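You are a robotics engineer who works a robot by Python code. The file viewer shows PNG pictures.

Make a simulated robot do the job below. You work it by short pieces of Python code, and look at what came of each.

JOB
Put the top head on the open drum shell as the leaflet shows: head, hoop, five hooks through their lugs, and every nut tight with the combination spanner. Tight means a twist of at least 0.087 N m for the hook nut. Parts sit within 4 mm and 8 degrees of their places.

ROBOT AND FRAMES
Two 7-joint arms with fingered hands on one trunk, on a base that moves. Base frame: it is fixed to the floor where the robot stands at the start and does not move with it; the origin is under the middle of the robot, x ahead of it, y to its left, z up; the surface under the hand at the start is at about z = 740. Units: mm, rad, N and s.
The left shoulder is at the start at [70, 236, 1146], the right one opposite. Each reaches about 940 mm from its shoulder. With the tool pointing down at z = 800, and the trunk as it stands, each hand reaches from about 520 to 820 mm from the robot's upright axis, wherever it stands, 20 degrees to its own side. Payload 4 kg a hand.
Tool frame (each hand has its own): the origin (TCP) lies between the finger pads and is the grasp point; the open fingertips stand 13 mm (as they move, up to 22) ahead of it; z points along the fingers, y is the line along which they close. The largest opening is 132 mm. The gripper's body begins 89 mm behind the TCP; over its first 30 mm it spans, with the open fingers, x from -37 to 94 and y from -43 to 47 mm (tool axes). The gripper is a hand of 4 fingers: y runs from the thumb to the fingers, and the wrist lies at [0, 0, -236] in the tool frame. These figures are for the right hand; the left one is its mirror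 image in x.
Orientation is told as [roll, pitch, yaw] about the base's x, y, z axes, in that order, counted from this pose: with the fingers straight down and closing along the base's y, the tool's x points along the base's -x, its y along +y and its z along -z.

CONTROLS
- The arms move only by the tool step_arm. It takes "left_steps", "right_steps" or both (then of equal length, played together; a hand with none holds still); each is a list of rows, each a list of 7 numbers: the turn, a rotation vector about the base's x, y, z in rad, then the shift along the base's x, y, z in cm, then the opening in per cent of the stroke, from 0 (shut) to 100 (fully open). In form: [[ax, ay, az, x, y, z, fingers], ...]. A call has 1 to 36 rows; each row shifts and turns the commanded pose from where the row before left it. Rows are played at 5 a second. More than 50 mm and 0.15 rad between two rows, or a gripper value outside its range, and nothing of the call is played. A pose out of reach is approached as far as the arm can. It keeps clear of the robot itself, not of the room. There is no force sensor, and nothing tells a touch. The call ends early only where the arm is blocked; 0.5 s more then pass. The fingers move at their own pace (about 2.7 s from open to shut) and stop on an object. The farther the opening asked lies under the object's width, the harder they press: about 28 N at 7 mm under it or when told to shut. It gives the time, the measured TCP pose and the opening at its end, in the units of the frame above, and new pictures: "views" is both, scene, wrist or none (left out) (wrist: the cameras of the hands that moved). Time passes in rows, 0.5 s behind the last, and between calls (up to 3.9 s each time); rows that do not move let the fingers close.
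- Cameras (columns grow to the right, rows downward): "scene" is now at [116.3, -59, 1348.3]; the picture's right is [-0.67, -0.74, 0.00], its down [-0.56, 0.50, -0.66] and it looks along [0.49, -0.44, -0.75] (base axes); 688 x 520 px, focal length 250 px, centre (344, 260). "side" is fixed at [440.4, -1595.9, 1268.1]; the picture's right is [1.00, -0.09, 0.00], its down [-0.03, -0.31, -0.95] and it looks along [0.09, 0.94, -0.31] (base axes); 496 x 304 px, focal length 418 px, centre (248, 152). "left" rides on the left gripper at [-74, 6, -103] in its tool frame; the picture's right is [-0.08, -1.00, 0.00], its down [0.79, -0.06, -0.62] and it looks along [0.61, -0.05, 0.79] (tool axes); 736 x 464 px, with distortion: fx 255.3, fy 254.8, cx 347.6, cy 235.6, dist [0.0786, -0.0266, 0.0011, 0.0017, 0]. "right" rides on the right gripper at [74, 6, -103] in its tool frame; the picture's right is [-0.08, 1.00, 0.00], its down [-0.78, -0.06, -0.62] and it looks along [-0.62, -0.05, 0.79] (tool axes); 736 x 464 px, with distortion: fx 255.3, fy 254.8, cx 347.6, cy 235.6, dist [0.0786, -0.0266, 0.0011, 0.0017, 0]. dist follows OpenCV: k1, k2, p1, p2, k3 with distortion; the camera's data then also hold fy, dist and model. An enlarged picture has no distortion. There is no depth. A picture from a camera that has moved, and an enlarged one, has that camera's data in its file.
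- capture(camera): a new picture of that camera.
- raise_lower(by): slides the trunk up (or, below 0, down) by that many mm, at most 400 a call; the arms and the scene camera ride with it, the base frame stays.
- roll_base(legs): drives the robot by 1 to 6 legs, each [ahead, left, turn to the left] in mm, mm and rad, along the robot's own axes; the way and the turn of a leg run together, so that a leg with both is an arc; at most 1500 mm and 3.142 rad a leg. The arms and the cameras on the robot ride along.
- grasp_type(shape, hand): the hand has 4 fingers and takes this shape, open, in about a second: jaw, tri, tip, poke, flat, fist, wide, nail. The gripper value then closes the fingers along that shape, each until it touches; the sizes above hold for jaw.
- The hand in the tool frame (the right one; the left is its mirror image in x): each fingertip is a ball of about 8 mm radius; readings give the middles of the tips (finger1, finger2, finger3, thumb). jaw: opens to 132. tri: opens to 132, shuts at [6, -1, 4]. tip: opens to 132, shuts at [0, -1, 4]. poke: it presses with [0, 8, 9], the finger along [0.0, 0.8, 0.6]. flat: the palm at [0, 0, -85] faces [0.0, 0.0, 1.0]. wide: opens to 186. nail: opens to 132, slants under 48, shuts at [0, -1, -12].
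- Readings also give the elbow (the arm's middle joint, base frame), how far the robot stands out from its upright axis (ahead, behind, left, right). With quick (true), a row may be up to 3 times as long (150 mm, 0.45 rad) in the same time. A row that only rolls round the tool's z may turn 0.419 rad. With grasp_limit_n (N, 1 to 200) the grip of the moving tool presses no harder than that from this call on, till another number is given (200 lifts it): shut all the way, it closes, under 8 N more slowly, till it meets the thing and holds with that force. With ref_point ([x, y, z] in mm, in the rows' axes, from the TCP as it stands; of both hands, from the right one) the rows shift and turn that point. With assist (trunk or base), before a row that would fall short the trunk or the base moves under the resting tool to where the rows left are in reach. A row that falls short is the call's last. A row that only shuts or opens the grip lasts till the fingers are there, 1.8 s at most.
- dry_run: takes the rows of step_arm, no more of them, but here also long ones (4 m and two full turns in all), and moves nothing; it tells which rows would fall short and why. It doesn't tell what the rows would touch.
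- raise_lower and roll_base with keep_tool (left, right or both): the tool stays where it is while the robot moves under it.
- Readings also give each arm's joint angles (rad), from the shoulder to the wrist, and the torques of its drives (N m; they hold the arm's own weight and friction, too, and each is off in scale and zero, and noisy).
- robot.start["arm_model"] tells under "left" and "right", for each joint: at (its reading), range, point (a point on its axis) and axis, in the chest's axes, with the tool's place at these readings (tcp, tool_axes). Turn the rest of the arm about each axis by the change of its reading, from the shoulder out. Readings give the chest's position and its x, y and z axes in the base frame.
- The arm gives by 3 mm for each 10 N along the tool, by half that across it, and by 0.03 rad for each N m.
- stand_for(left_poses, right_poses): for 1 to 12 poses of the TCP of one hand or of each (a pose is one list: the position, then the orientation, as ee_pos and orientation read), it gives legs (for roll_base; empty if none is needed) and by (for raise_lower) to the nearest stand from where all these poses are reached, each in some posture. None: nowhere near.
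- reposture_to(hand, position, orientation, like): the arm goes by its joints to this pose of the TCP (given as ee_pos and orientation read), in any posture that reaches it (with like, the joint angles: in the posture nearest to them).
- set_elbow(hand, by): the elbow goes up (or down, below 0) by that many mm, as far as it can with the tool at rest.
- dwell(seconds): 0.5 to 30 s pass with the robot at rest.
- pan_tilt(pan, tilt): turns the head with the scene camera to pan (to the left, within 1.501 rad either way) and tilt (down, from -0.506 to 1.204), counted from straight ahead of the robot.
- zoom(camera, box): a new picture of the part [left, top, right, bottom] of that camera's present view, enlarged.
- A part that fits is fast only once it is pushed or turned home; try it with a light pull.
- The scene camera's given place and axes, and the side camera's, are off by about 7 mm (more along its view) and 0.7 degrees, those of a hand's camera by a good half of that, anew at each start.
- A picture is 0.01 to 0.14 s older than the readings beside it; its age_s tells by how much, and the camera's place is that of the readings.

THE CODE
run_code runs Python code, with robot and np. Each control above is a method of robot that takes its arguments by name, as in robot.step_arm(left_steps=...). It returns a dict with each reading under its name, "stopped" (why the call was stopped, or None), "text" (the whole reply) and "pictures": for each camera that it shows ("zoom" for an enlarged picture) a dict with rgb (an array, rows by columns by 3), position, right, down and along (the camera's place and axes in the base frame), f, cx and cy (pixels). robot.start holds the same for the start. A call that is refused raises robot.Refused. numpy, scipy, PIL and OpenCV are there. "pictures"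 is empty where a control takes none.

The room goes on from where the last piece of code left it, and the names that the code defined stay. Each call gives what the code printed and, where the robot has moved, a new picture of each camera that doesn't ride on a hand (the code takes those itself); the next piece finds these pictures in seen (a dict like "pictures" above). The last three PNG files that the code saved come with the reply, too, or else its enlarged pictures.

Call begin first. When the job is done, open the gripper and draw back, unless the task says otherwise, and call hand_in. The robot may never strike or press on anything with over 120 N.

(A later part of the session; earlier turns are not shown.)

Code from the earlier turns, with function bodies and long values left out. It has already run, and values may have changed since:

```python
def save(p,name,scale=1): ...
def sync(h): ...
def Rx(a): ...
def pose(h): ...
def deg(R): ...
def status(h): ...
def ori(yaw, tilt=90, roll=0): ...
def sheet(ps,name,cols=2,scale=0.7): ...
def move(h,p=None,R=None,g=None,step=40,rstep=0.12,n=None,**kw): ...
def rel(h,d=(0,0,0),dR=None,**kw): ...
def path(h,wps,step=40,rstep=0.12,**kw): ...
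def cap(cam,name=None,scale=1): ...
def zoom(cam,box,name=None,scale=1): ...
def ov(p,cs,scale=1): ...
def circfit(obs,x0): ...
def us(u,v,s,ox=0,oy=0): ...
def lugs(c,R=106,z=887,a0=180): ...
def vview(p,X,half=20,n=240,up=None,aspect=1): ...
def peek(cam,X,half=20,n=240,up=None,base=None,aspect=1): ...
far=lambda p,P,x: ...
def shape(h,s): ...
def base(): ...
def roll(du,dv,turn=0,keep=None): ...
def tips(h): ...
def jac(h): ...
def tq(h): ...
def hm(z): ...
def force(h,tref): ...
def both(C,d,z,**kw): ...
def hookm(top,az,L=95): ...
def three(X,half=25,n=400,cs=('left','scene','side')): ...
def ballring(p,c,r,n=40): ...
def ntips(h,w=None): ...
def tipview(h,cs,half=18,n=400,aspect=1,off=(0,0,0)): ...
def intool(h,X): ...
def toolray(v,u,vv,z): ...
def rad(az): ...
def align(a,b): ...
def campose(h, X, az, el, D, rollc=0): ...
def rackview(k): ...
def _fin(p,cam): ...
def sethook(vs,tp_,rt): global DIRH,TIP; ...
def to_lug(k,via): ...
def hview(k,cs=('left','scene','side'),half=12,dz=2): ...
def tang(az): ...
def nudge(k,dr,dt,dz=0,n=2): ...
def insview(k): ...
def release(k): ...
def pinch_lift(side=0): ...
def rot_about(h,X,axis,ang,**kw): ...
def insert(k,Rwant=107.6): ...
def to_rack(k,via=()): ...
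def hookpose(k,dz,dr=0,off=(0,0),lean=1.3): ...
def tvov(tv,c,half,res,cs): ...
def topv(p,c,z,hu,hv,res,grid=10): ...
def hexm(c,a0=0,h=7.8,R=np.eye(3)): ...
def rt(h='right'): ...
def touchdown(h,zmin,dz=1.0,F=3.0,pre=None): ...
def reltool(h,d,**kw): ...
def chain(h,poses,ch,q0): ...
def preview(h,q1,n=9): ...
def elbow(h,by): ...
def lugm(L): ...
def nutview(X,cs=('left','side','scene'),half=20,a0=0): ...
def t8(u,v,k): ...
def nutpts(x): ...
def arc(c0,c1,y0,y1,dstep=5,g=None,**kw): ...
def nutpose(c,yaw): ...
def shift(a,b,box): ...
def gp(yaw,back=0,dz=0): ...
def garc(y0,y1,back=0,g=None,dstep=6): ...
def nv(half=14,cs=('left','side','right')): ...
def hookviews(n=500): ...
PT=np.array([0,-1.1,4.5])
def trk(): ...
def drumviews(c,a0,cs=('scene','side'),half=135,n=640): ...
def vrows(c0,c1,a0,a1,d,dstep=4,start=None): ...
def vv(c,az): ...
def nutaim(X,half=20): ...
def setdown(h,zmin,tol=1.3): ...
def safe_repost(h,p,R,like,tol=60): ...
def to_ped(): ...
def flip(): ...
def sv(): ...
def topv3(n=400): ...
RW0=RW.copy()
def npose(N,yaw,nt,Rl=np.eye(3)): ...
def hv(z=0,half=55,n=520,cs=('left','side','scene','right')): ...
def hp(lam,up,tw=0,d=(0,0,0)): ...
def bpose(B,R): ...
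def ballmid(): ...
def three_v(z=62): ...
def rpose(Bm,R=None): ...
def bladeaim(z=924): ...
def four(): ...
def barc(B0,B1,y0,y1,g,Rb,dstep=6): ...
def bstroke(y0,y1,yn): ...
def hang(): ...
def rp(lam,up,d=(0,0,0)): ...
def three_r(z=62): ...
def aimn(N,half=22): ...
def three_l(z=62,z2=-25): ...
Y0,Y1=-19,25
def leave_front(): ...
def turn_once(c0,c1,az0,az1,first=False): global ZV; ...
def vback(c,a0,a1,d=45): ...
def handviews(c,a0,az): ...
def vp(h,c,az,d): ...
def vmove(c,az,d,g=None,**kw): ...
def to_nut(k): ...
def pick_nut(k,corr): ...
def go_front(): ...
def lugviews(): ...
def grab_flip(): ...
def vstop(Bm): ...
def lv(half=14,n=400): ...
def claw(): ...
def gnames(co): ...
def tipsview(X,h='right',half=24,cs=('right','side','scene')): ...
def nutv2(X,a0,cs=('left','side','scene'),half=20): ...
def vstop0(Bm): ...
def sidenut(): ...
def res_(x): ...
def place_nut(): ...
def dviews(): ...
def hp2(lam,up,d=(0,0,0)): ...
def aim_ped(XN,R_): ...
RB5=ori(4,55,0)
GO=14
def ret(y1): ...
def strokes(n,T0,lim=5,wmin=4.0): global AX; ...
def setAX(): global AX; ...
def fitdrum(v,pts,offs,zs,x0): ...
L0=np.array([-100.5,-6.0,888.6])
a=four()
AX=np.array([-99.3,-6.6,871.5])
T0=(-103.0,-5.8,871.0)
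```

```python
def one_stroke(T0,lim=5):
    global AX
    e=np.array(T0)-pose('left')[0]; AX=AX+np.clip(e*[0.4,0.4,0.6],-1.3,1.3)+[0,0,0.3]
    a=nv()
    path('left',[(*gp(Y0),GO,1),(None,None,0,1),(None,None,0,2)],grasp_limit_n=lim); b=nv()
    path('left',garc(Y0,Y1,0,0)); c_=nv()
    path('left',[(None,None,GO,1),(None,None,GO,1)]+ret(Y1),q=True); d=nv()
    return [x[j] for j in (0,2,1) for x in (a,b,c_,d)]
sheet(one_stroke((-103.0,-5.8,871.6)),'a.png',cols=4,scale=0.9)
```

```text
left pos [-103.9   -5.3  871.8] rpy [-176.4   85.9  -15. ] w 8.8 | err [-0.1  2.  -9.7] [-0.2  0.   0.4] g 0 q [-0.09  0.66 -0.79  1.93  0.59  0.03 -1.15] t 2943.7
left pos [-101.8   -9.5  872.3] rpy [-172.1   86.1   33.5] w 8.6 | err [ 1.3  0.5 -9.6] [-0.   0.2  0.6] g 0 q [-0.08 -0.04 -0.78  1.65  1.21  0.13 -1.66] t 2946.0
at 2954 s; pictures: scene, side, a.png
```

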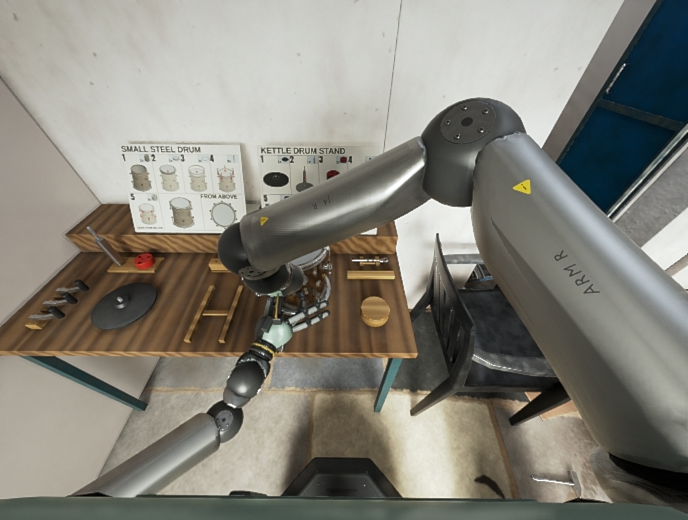

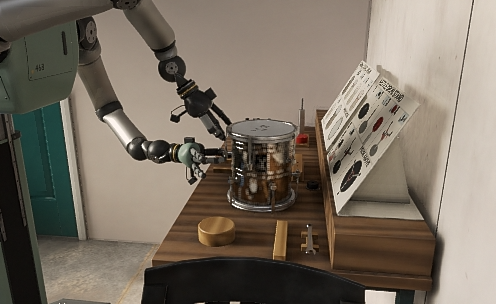

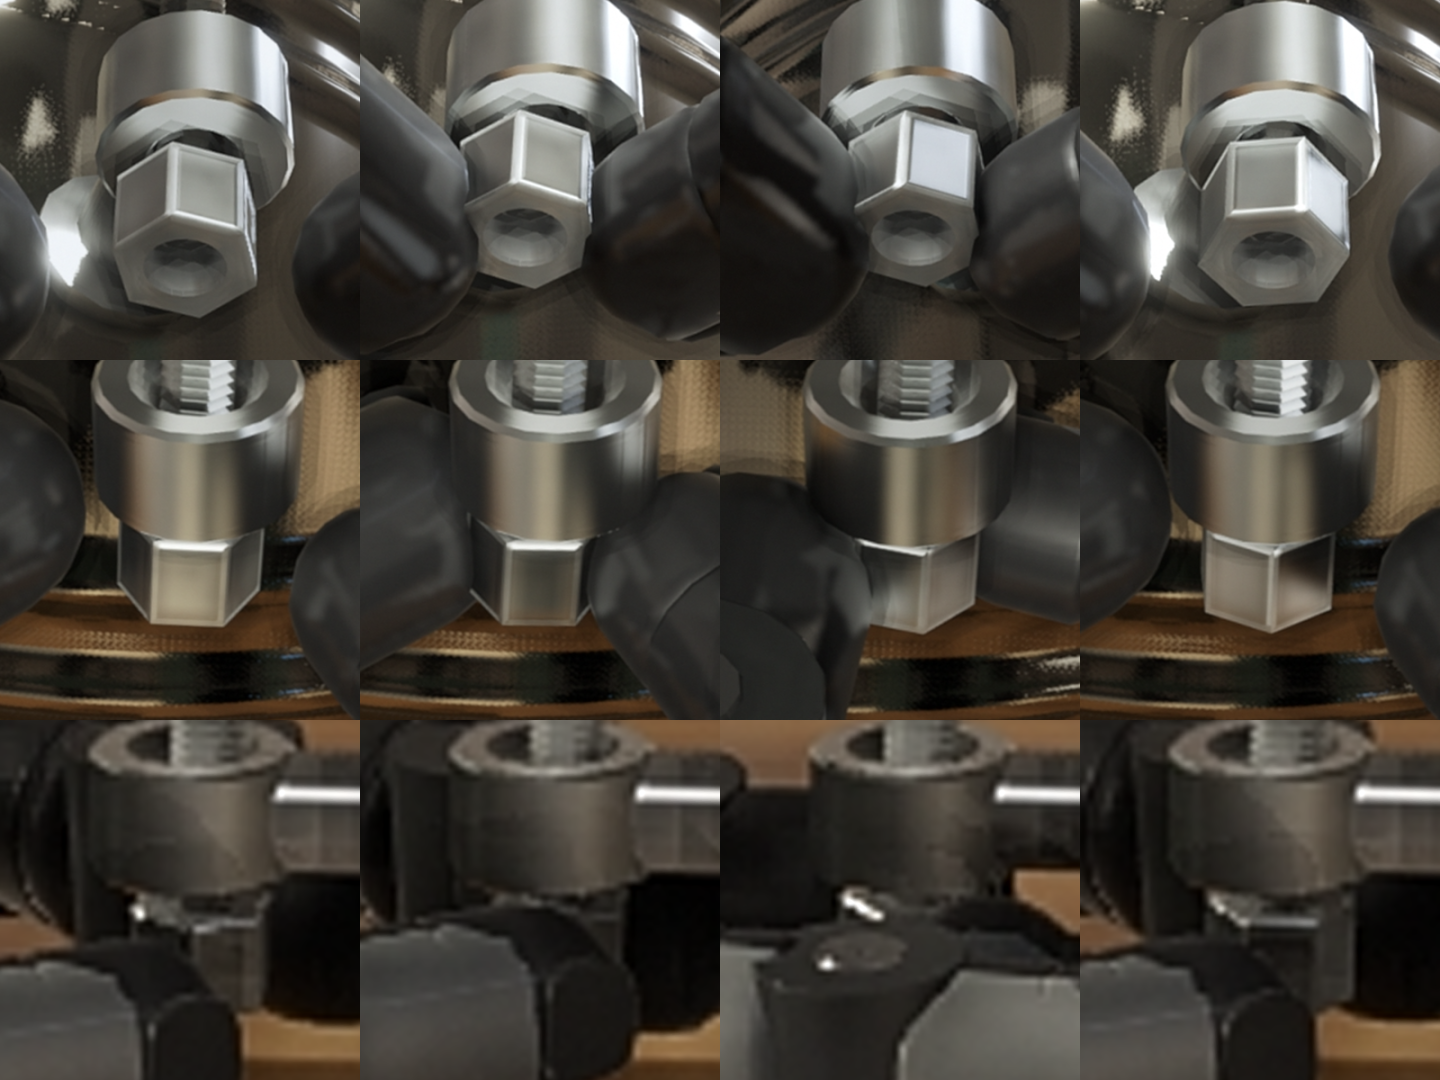

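```python
strokes(13,(-102.8,-5.8,871.7),wmin=2.5)
strokes(13,(-102.8,-5.8,872.2),wmin=2.5)
sheet(nv()+[claw()]+hookviews(400)+[sidenut()],'a.png',cols=4,scale=1)
```

```text
w [6.8, 6.7, 4.7, 5.5, 6.5, 4.7, 5.3, 3.9, 4.3, 4.5, 4.0, 5.8, 4.6] zend [873.9, 871.7, 872.1, 872.5, 871.5, 871.3, 871.0, 873.5, 872.4, 871.8, 872.8, 871.6, 871.6] mean e [ 0.2 -0.2  0.6] AX [-98.2  -8.7 890.5]
w [4.1, 6.9, 4.9, 3.9, 7.1, 4.0, 4.9, 4.6, 5.2, 5.0, 6.3, 5.6, 4.7] zend [872.3, 871.8, 872.2, 871.9, 870.0, 872.2, 871.8, 872.5, 871.9, 872.3, 871.5, 872.7, 870.8] mean e [ 0.1 -0.4  0.5] AX [-97.7 -10.6 898.4]
at 3166 s; pictures: scene, side, a.png
```

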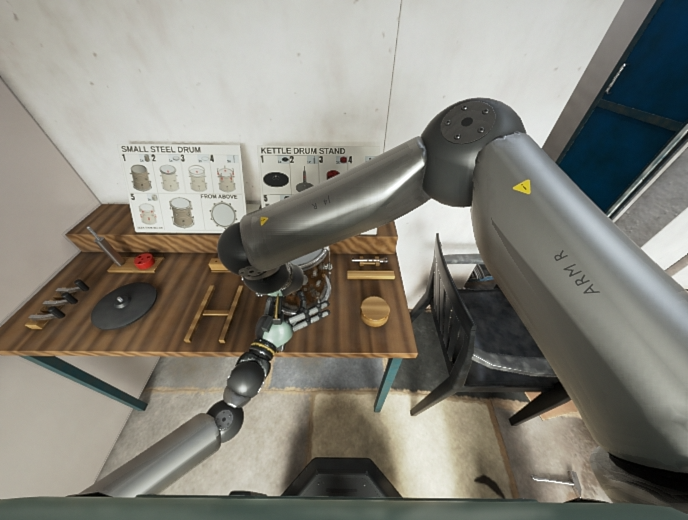

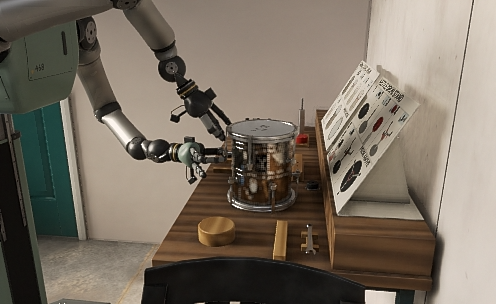

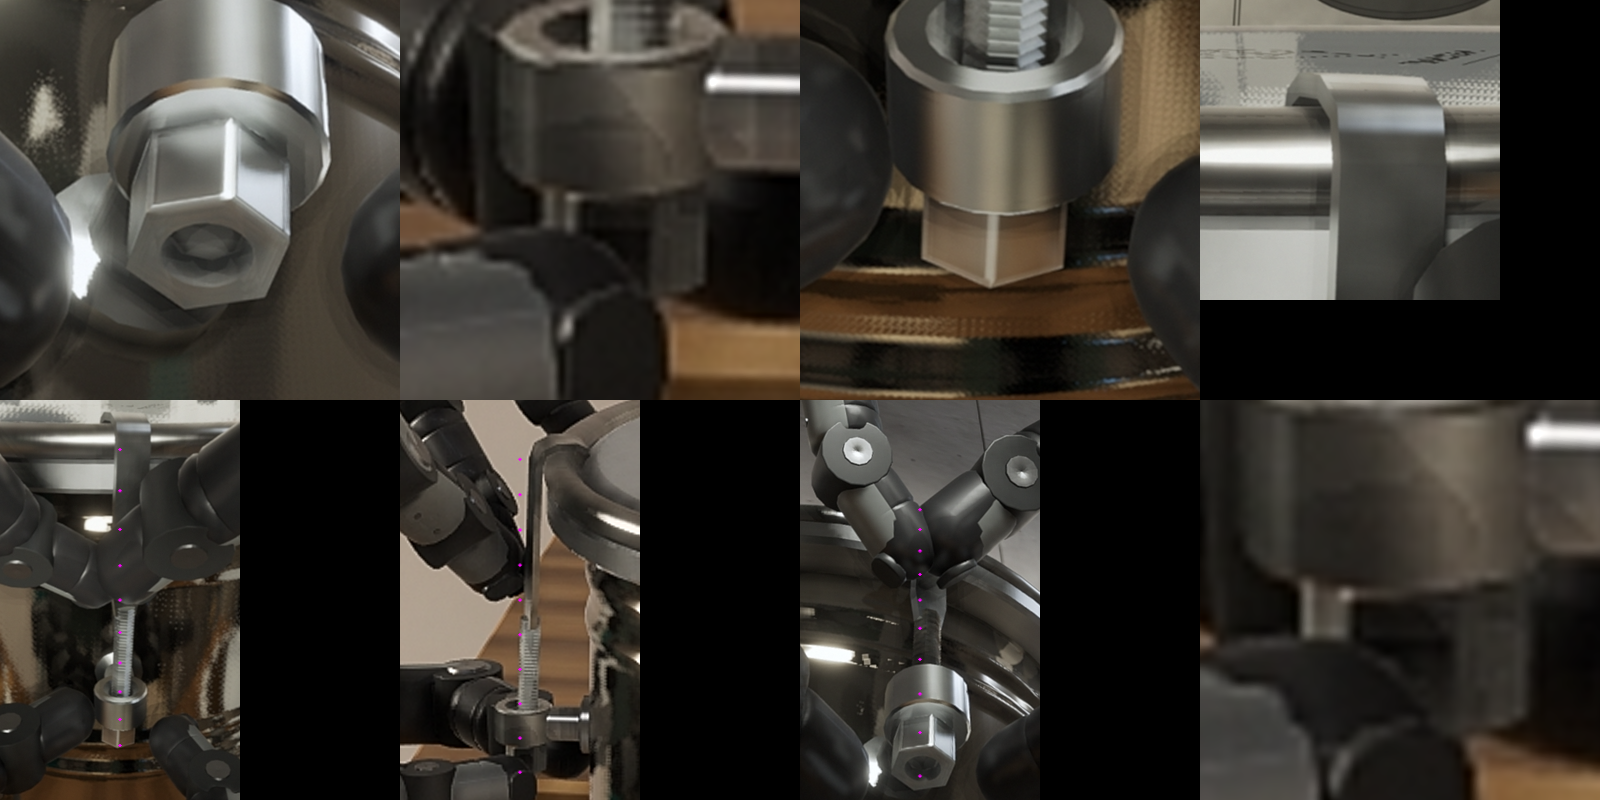

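```python
RW=RW0
sync('left'); sync('right')
reltool('left',[0,0,-45],step=15,q=True); reltool('right',[0,0,-35],step=15,q=True)
path('right',[([-160,-30,1010],ori(10,55,0),22),([-130,-300,1030],ori(50,55,0),22)],step=30,rstep=0.1,q=True)
move('left',[-260,5,930],ori(3,0,180),g=60,step=30)
C=np.array([5.8,2.0]); a0=184.3
sheet([peek('side',[C[0]-92,C[1],925],45,600),peek('side',[C[0]+92,C[1],925],45,600),peek('left',[C[0],C[1]+92,925],45,600),peek('left',[C[0],C[1]-92,925],45,600)],'a.png',2,1)
sheet([peek('scene',[C[0],C[1],920],125,900)],'m.png',1,1)
```

```text
left pos [-258.4    3.9  930.7] rpy [-111.4   89.7   71.4] w 79.2 | err [ 1.6 -1.1  0.7] [ 0.3 -0.1 -0.1] g 60 q [-0.53  0.46 -0.9   2.35  1.01  0.09 -1.75] t 3177.3
at 3177 s; pictures: scene, side, a.png, m.png
```

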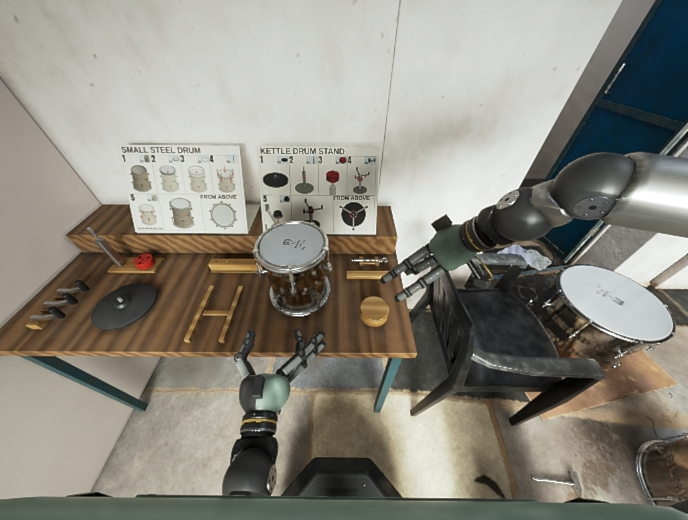

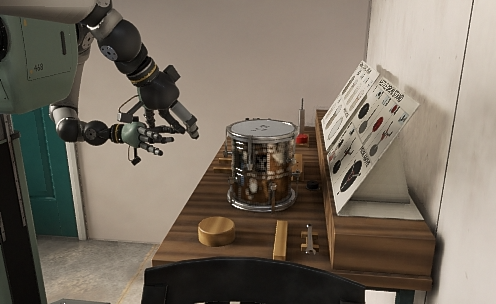

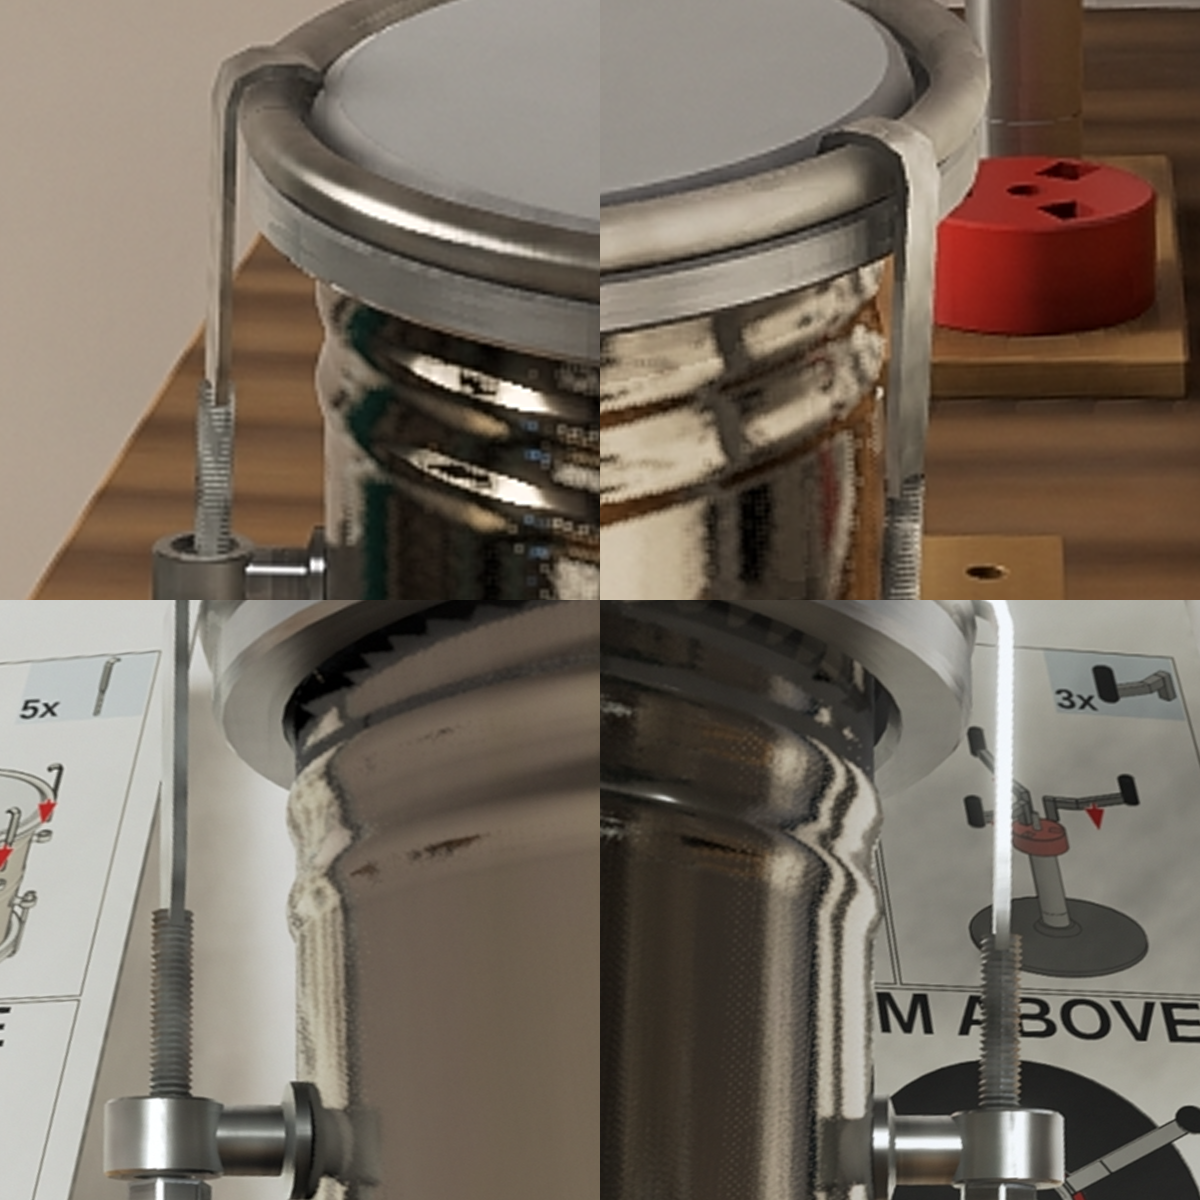

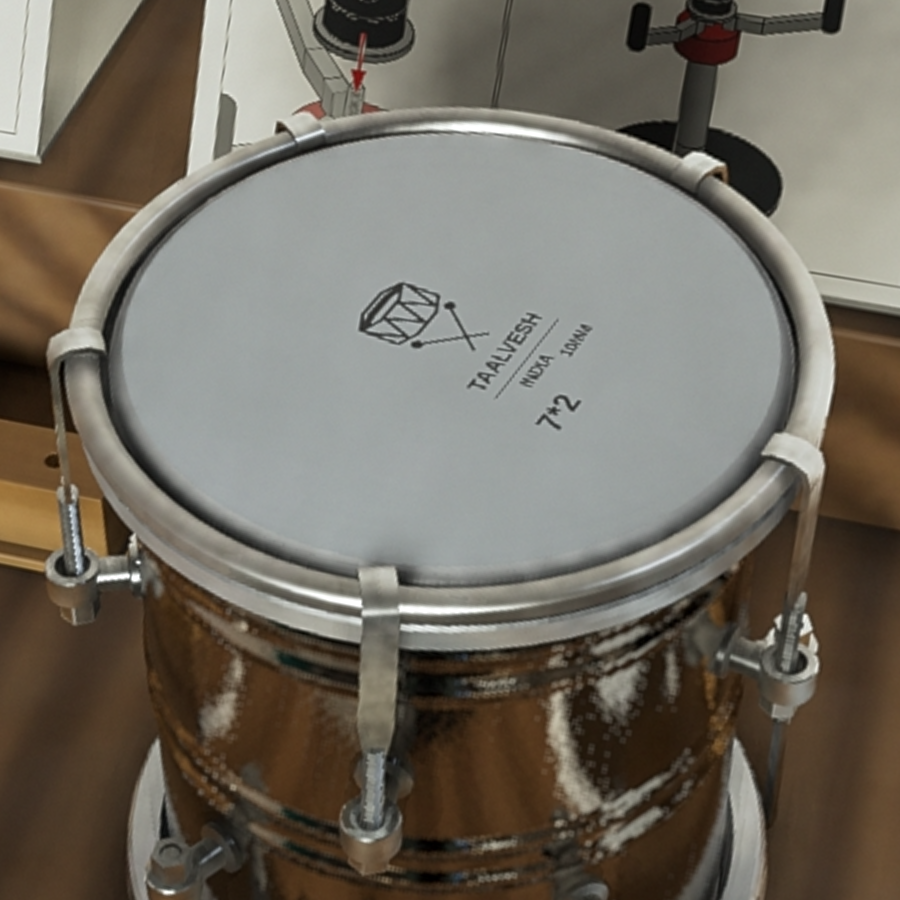

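```python
RVb=ori(-10,80,0)
Bm=np.r_[C,953.5]+rad(-12)*121
path('right',[([-60,-200,1060],ori(25,70,0),0),([60,-80,1040],ori(0,80,0),0),(*rpose(Bm+[0,0,45],RVb),0),(*rpose(Bm,RVb),0)],step=25,rstep=0.1,grasp_limit_n=10)
def centr(n=500): return [peek('side',[C[0]-92,C[1],935],36,n),peek('side',[C[0]+97,C[1],935],36,n),peek('left',[C[0],C[1]+92,925],45,n),peek('left',[C[0],C[1]-92,925],45,n)]
sheet(centr(),'a.png',4,0.9)
```

```text
Traceback (most recent call last):
  File "code379", line 3, in <module>
    path('right',[([-60,-200,1060],ori(25,70,0),0),([60,-80,1040],ori(0,80,0),0),(*rpose(Bm+[0,0,45],RVb),0),(*rpose(Bm,RVb),0)],step=25,rstep=0.1,grasp_limit_n=10)
    ~~~~^^^^^^^^^^^^^^^^^^^^^^^^^^^^^^^^^^^^^^^^^^^^^^^^^^^^^^^^^^^^^^^^^^^^^^^^^^^^^^^^^^^^^^^^^^^^^^^^^^^^^^^^^^^^^^^^^^^^^^^^^^^^^^^^^^^^^^^^^^^^^^^^^^^^^^^^^^^^
  File "code15", line 33, in path
    return play({h:rows},{h:st},**kw)
  File "code15", line 13, in play
    raise Trouble('dry: '+d['text'][:500])
Trouble: dry: right hand would fall short: row 13, 14, 15, 16, 17 (row 13: the arm would meet the robot's body; short by 15.0 mm and 0.035 rad; no clear posture reaches the last pose from here; it does with the base 200.0 mm ahead and 0.0 to the left; it does with the tool turned by [0.192, -0.489, 0.07] rad about the base axes; with assist the robot looks for a place from which the rows are in reach)
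right fingertips at the last pose, as now bent (base frame): [[722.0, -393.0, 966.0], [714.0, -477.0, 952.0],
at 3177 s; pictures: scene, side
```

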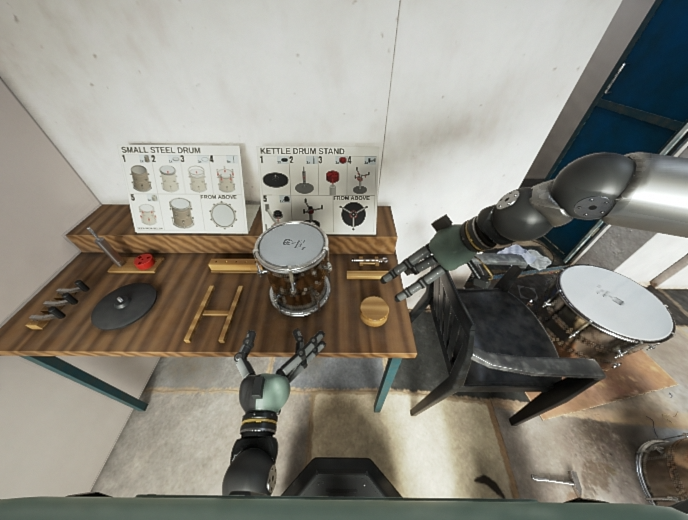

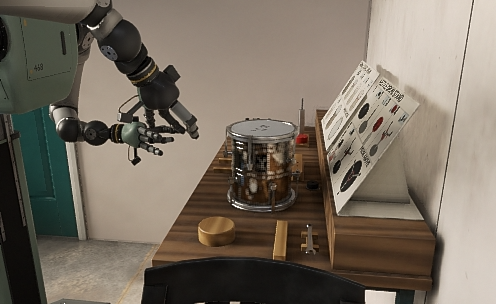

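```python
status('left');status('right');print(base())
```

```text
left pos [-258.4    3.9  930.7] rpy [-111.4   89.7   71.4] w 79.2 | err [ 1.6 -1.1  0.7] [ 0.3 -0.1 -0.1] g 60 q [-0.53  0.46 -0.9   2.35  1.01  0.09 -1.75] t 3177.3
right pos [-130.4 -302.3 1030.3] rpy [  0.  -35.2  49.6] w 29.0 | err [-0.4 -2.3  0.3] [ 0.1 -0.1 -0.4] g 22 q [ 2.16  1.05 -2.07  2.21 -0.83  0.06  0.33] t 3177.3
(array([-654.32 , -140.111]), np.float64(-0.08594366926962356))
at 3177 s; pictures: none, as the robot has not moved
```

```python
sc=cap('scene','a.png',2); sd=cap('side','b.png',2)
```

```text
at 3177 s; pictures: a.png, b.png
```

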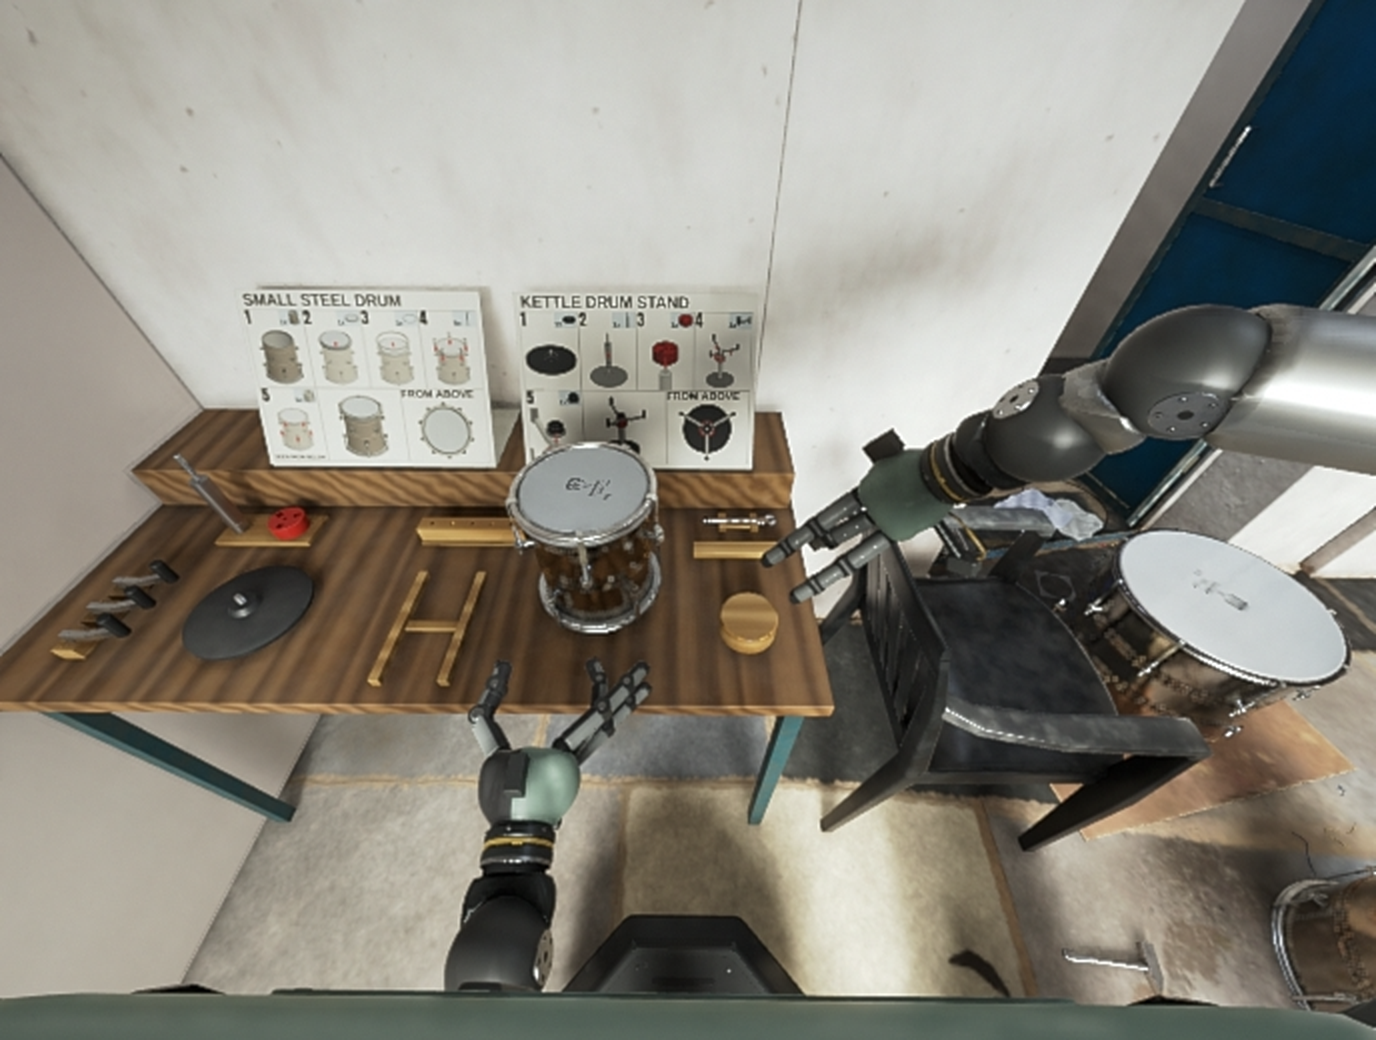

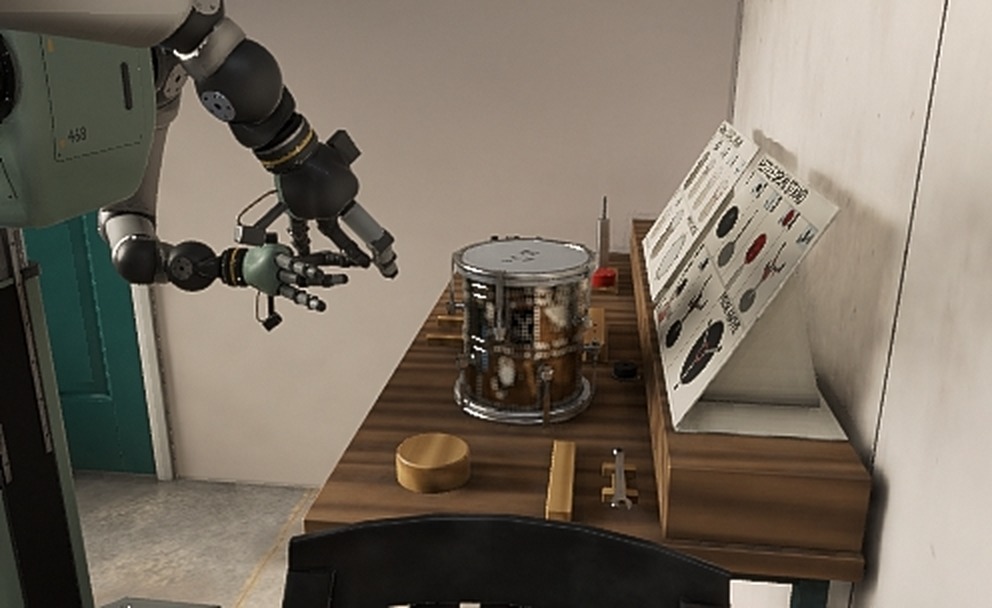

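```python
v1=peek('side',[5,2,900],125,800,aspect=1.2); v2=peek('scene',[5,2,900],135,800,aspect=1.2)
sheet([v1,v2],'a.png',2,1.0)
v3=zoom('scene',[115,140,255,240]); save(v3,'b.png',2)
sheet(dviews(),'c.png',4,0.85)
```

```text
at 3177 s; pictures: a.png, b.png, c.png
```

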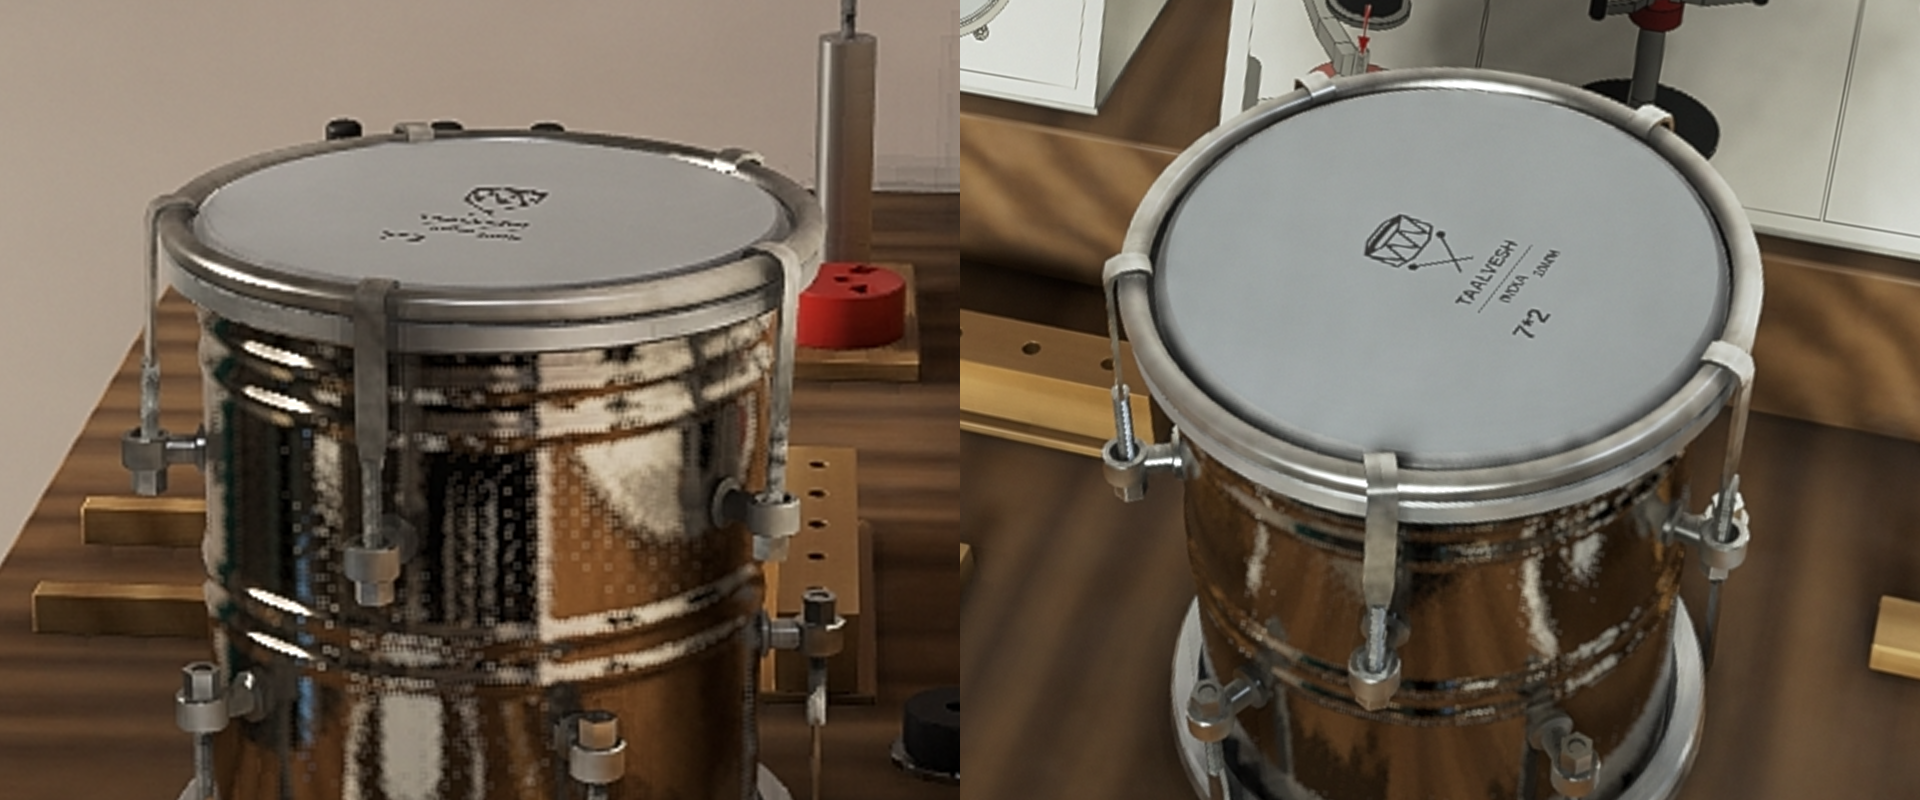

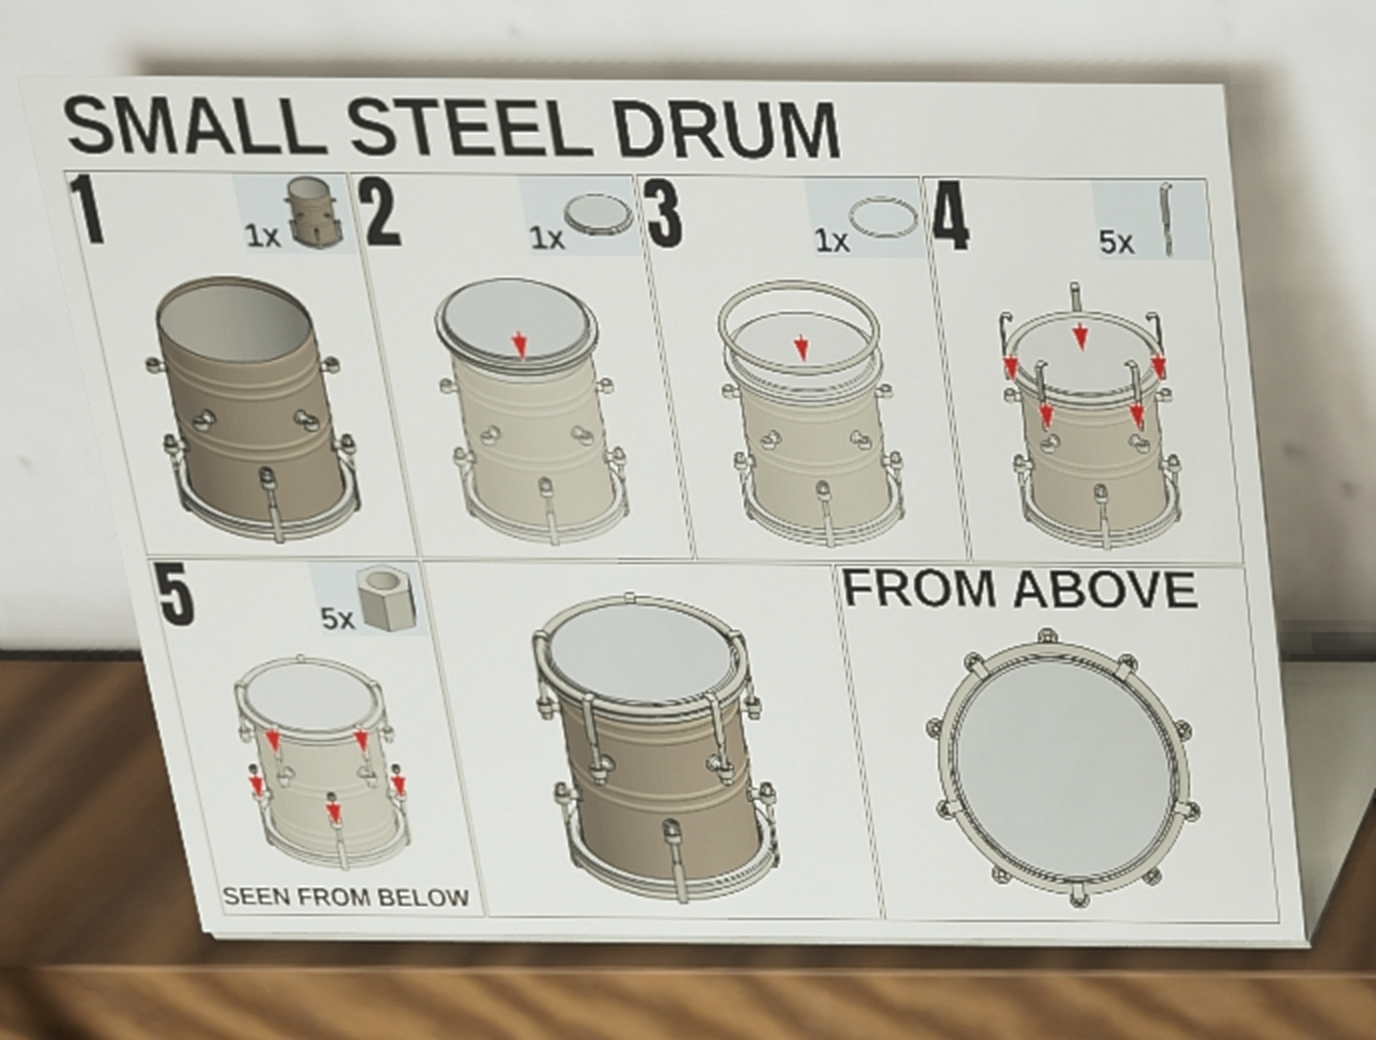

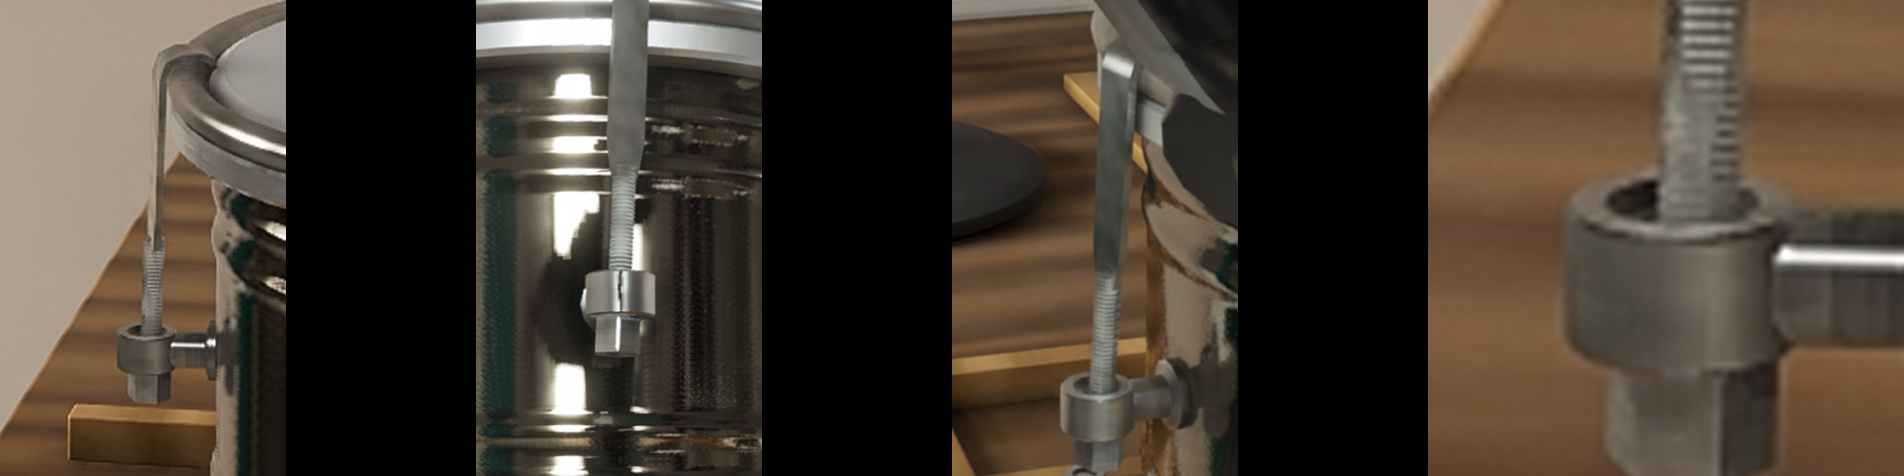

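```python
print(deg(RW).round(1),deg(RB5).round(1),PT,Y0,Y1,GO,L0)
move('left',[-230,0,890],RW,g=15,step=25,q=True); move('left',[-175,-2,878],RW,g=15,step=25)
path('right',[([-150,-120,1020],ori(25,55,0),22),([-150,-20,995],ori(8,55,0),22),(*rpose([-128,-8,950],RB5),20)],step=30,rstep=0.1)
sheet(bladeaim(930)+four(),'a.png',4,1.0)
```

```text
[180.  86.  -0.] [  0. -35.   4.] [ 0.  -1.1  4.5] -19 25 14 [-100.5   -6.   888.6]
left pos [-173.5   -2.5  878.5] rpy [-178.3   85.7    1.8] w 19.5 | err [ 1.5 -0.5  0.5] [ 0.1 -0.3  0.1] g 15 q [-0.32  0.41 -0.8   2.04  0.89  0.08 -1.51] t 3179.7
right pos [-130.1   -7.4  952.1] rpy [ -0.6 -35.    4.2] w 27.0 | err [ 0.5 -0.2 -1.5] [-0.5 -0.  -0.1] g 20 q [ 1.99 -0.26 -1.97  1.69 -1.22 -0.24  1.88] t 3182.7
at 3183 s; pictures: scene, side, a.png
```

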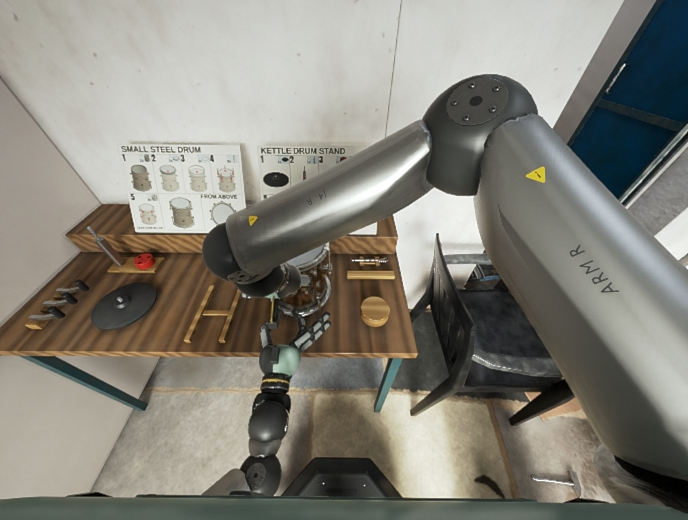

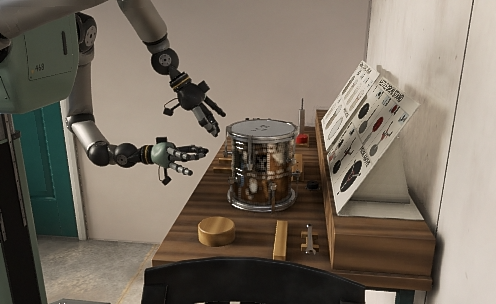

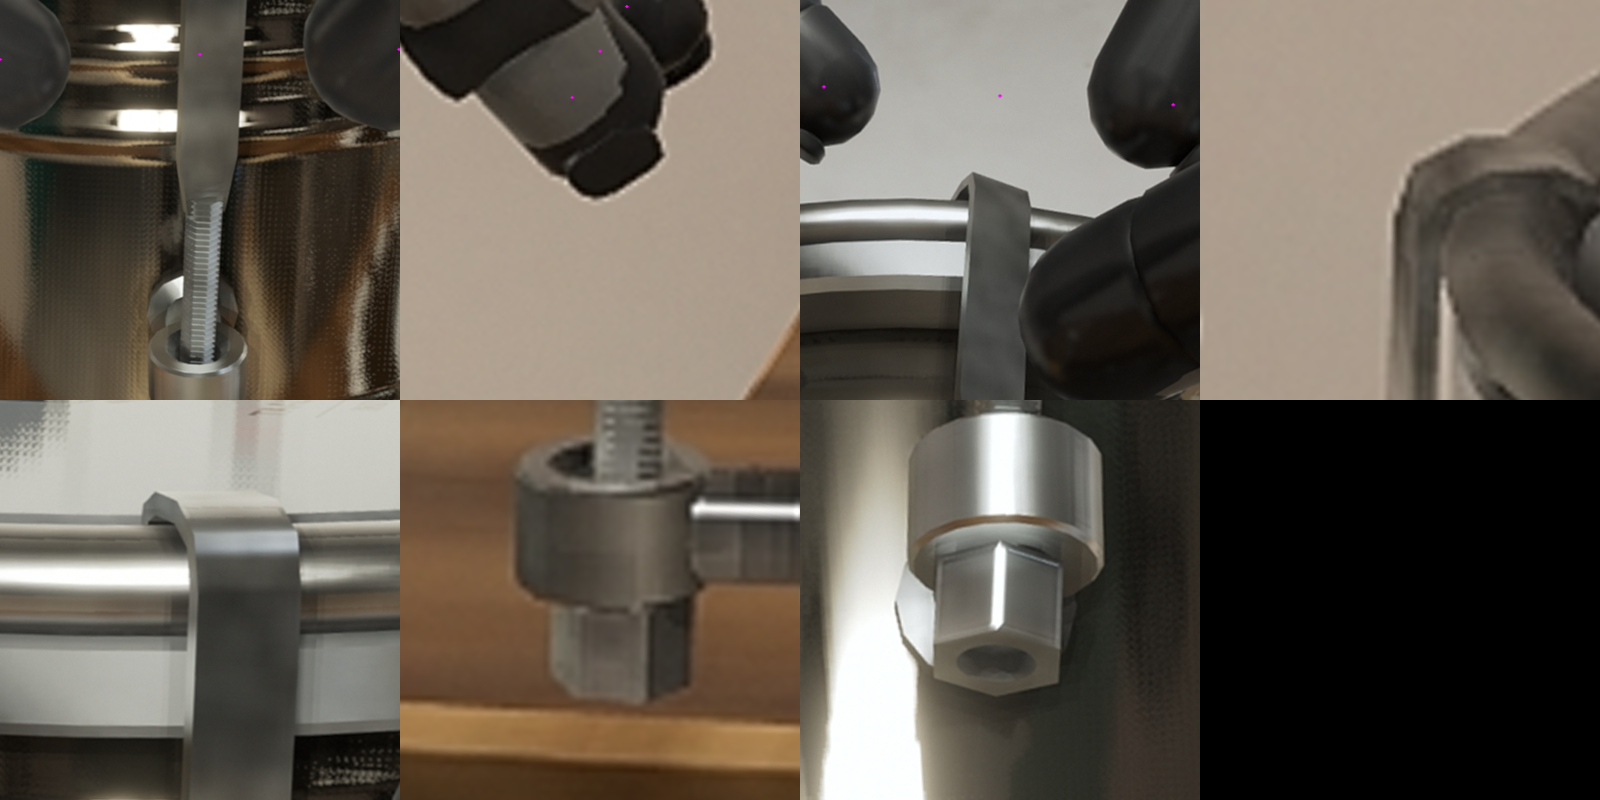

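```python
path('right',[(*rpose([-114,-8.5,938],RB5),18),(*rpose([-102,-8.5,927],RB5),18)],step=8)
sheet(bladeaim(927)+[claw()],'a.png',4,1.0)
```

```text
right pos [-104.2   -8.3  929.2] rpy [ -0.5 -35.    4.2] w 24.9 | err [ 0.4 -0.6 -1.4] [-0.4 -0.  -0.1] g 18 q [ 1.94 -0.26 -2.02  1.61 -1.16 -0.26  1.8 ] t 3184.2
at 3184 s; pictures: scene, side, a.png
```

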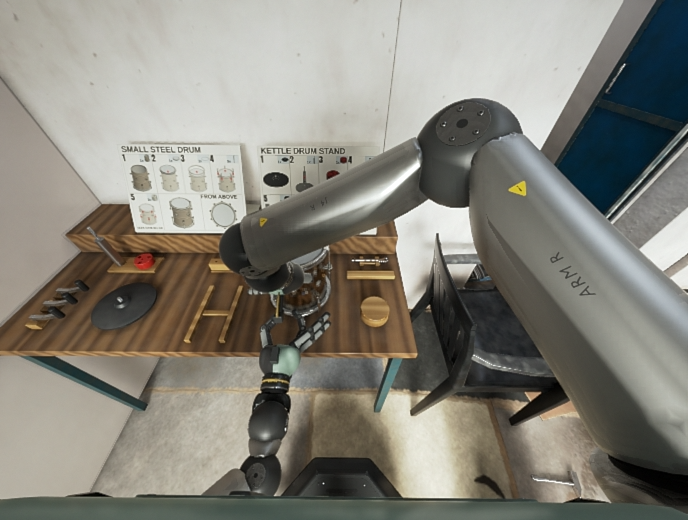

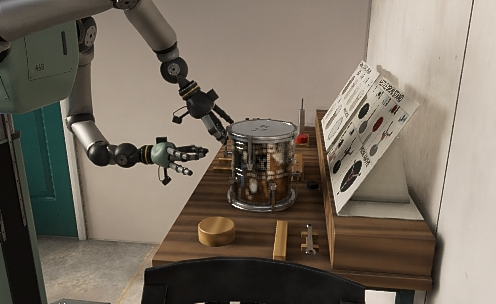

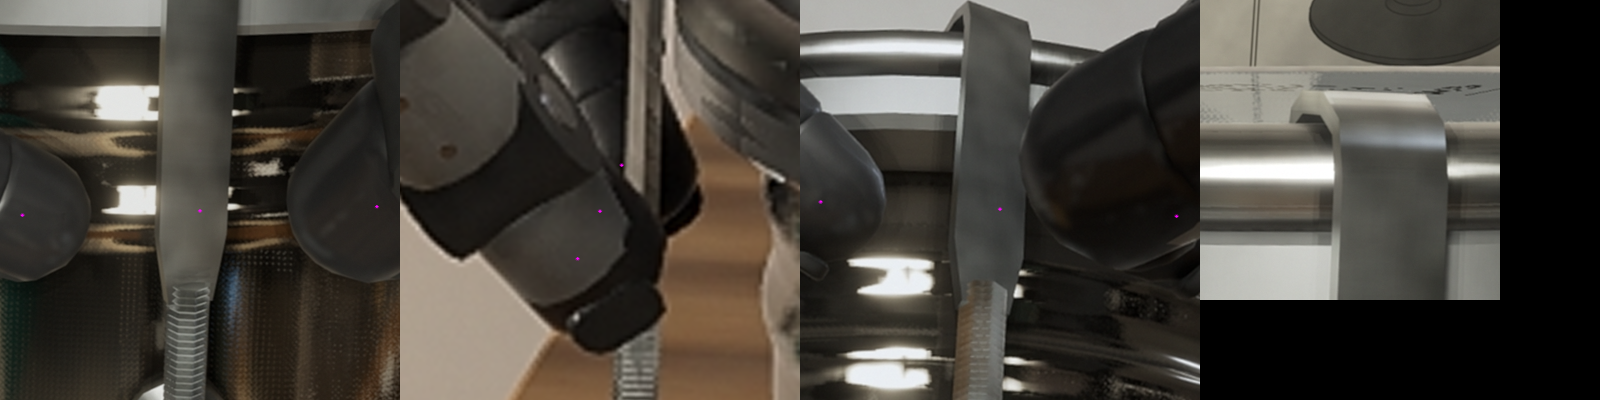

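```python
rel('right',[2.8,0,1.0],n=2,q=True)
move('right',g=0,n=5,grasp_limit_n=8)
def cenv(): return [peek('side',[-88,2,940],28,400),peek('side',[100,2,940],28,400)]
sheet(bladeaim(928)+[claw()]+cenv()+[peek('side',L0+[0,0,-8],16,400),peek('left',L0+[0,0,-8],16,400)],'a.png',4,1.0)
```

```text
right pos [-101.7   -8.2  931.4] rpy [ -0.3 -35.    4.2] w 7.2 | err [ 0.1 -0.6 -0.2] [-0.3 -0.  -0. ] g 0 q [ 1.94 -0.25 -2.02  1.6  -1.15 -0.26  1.79] t 3187.5
at 3188 s; pictures: scene, side, a.png
```

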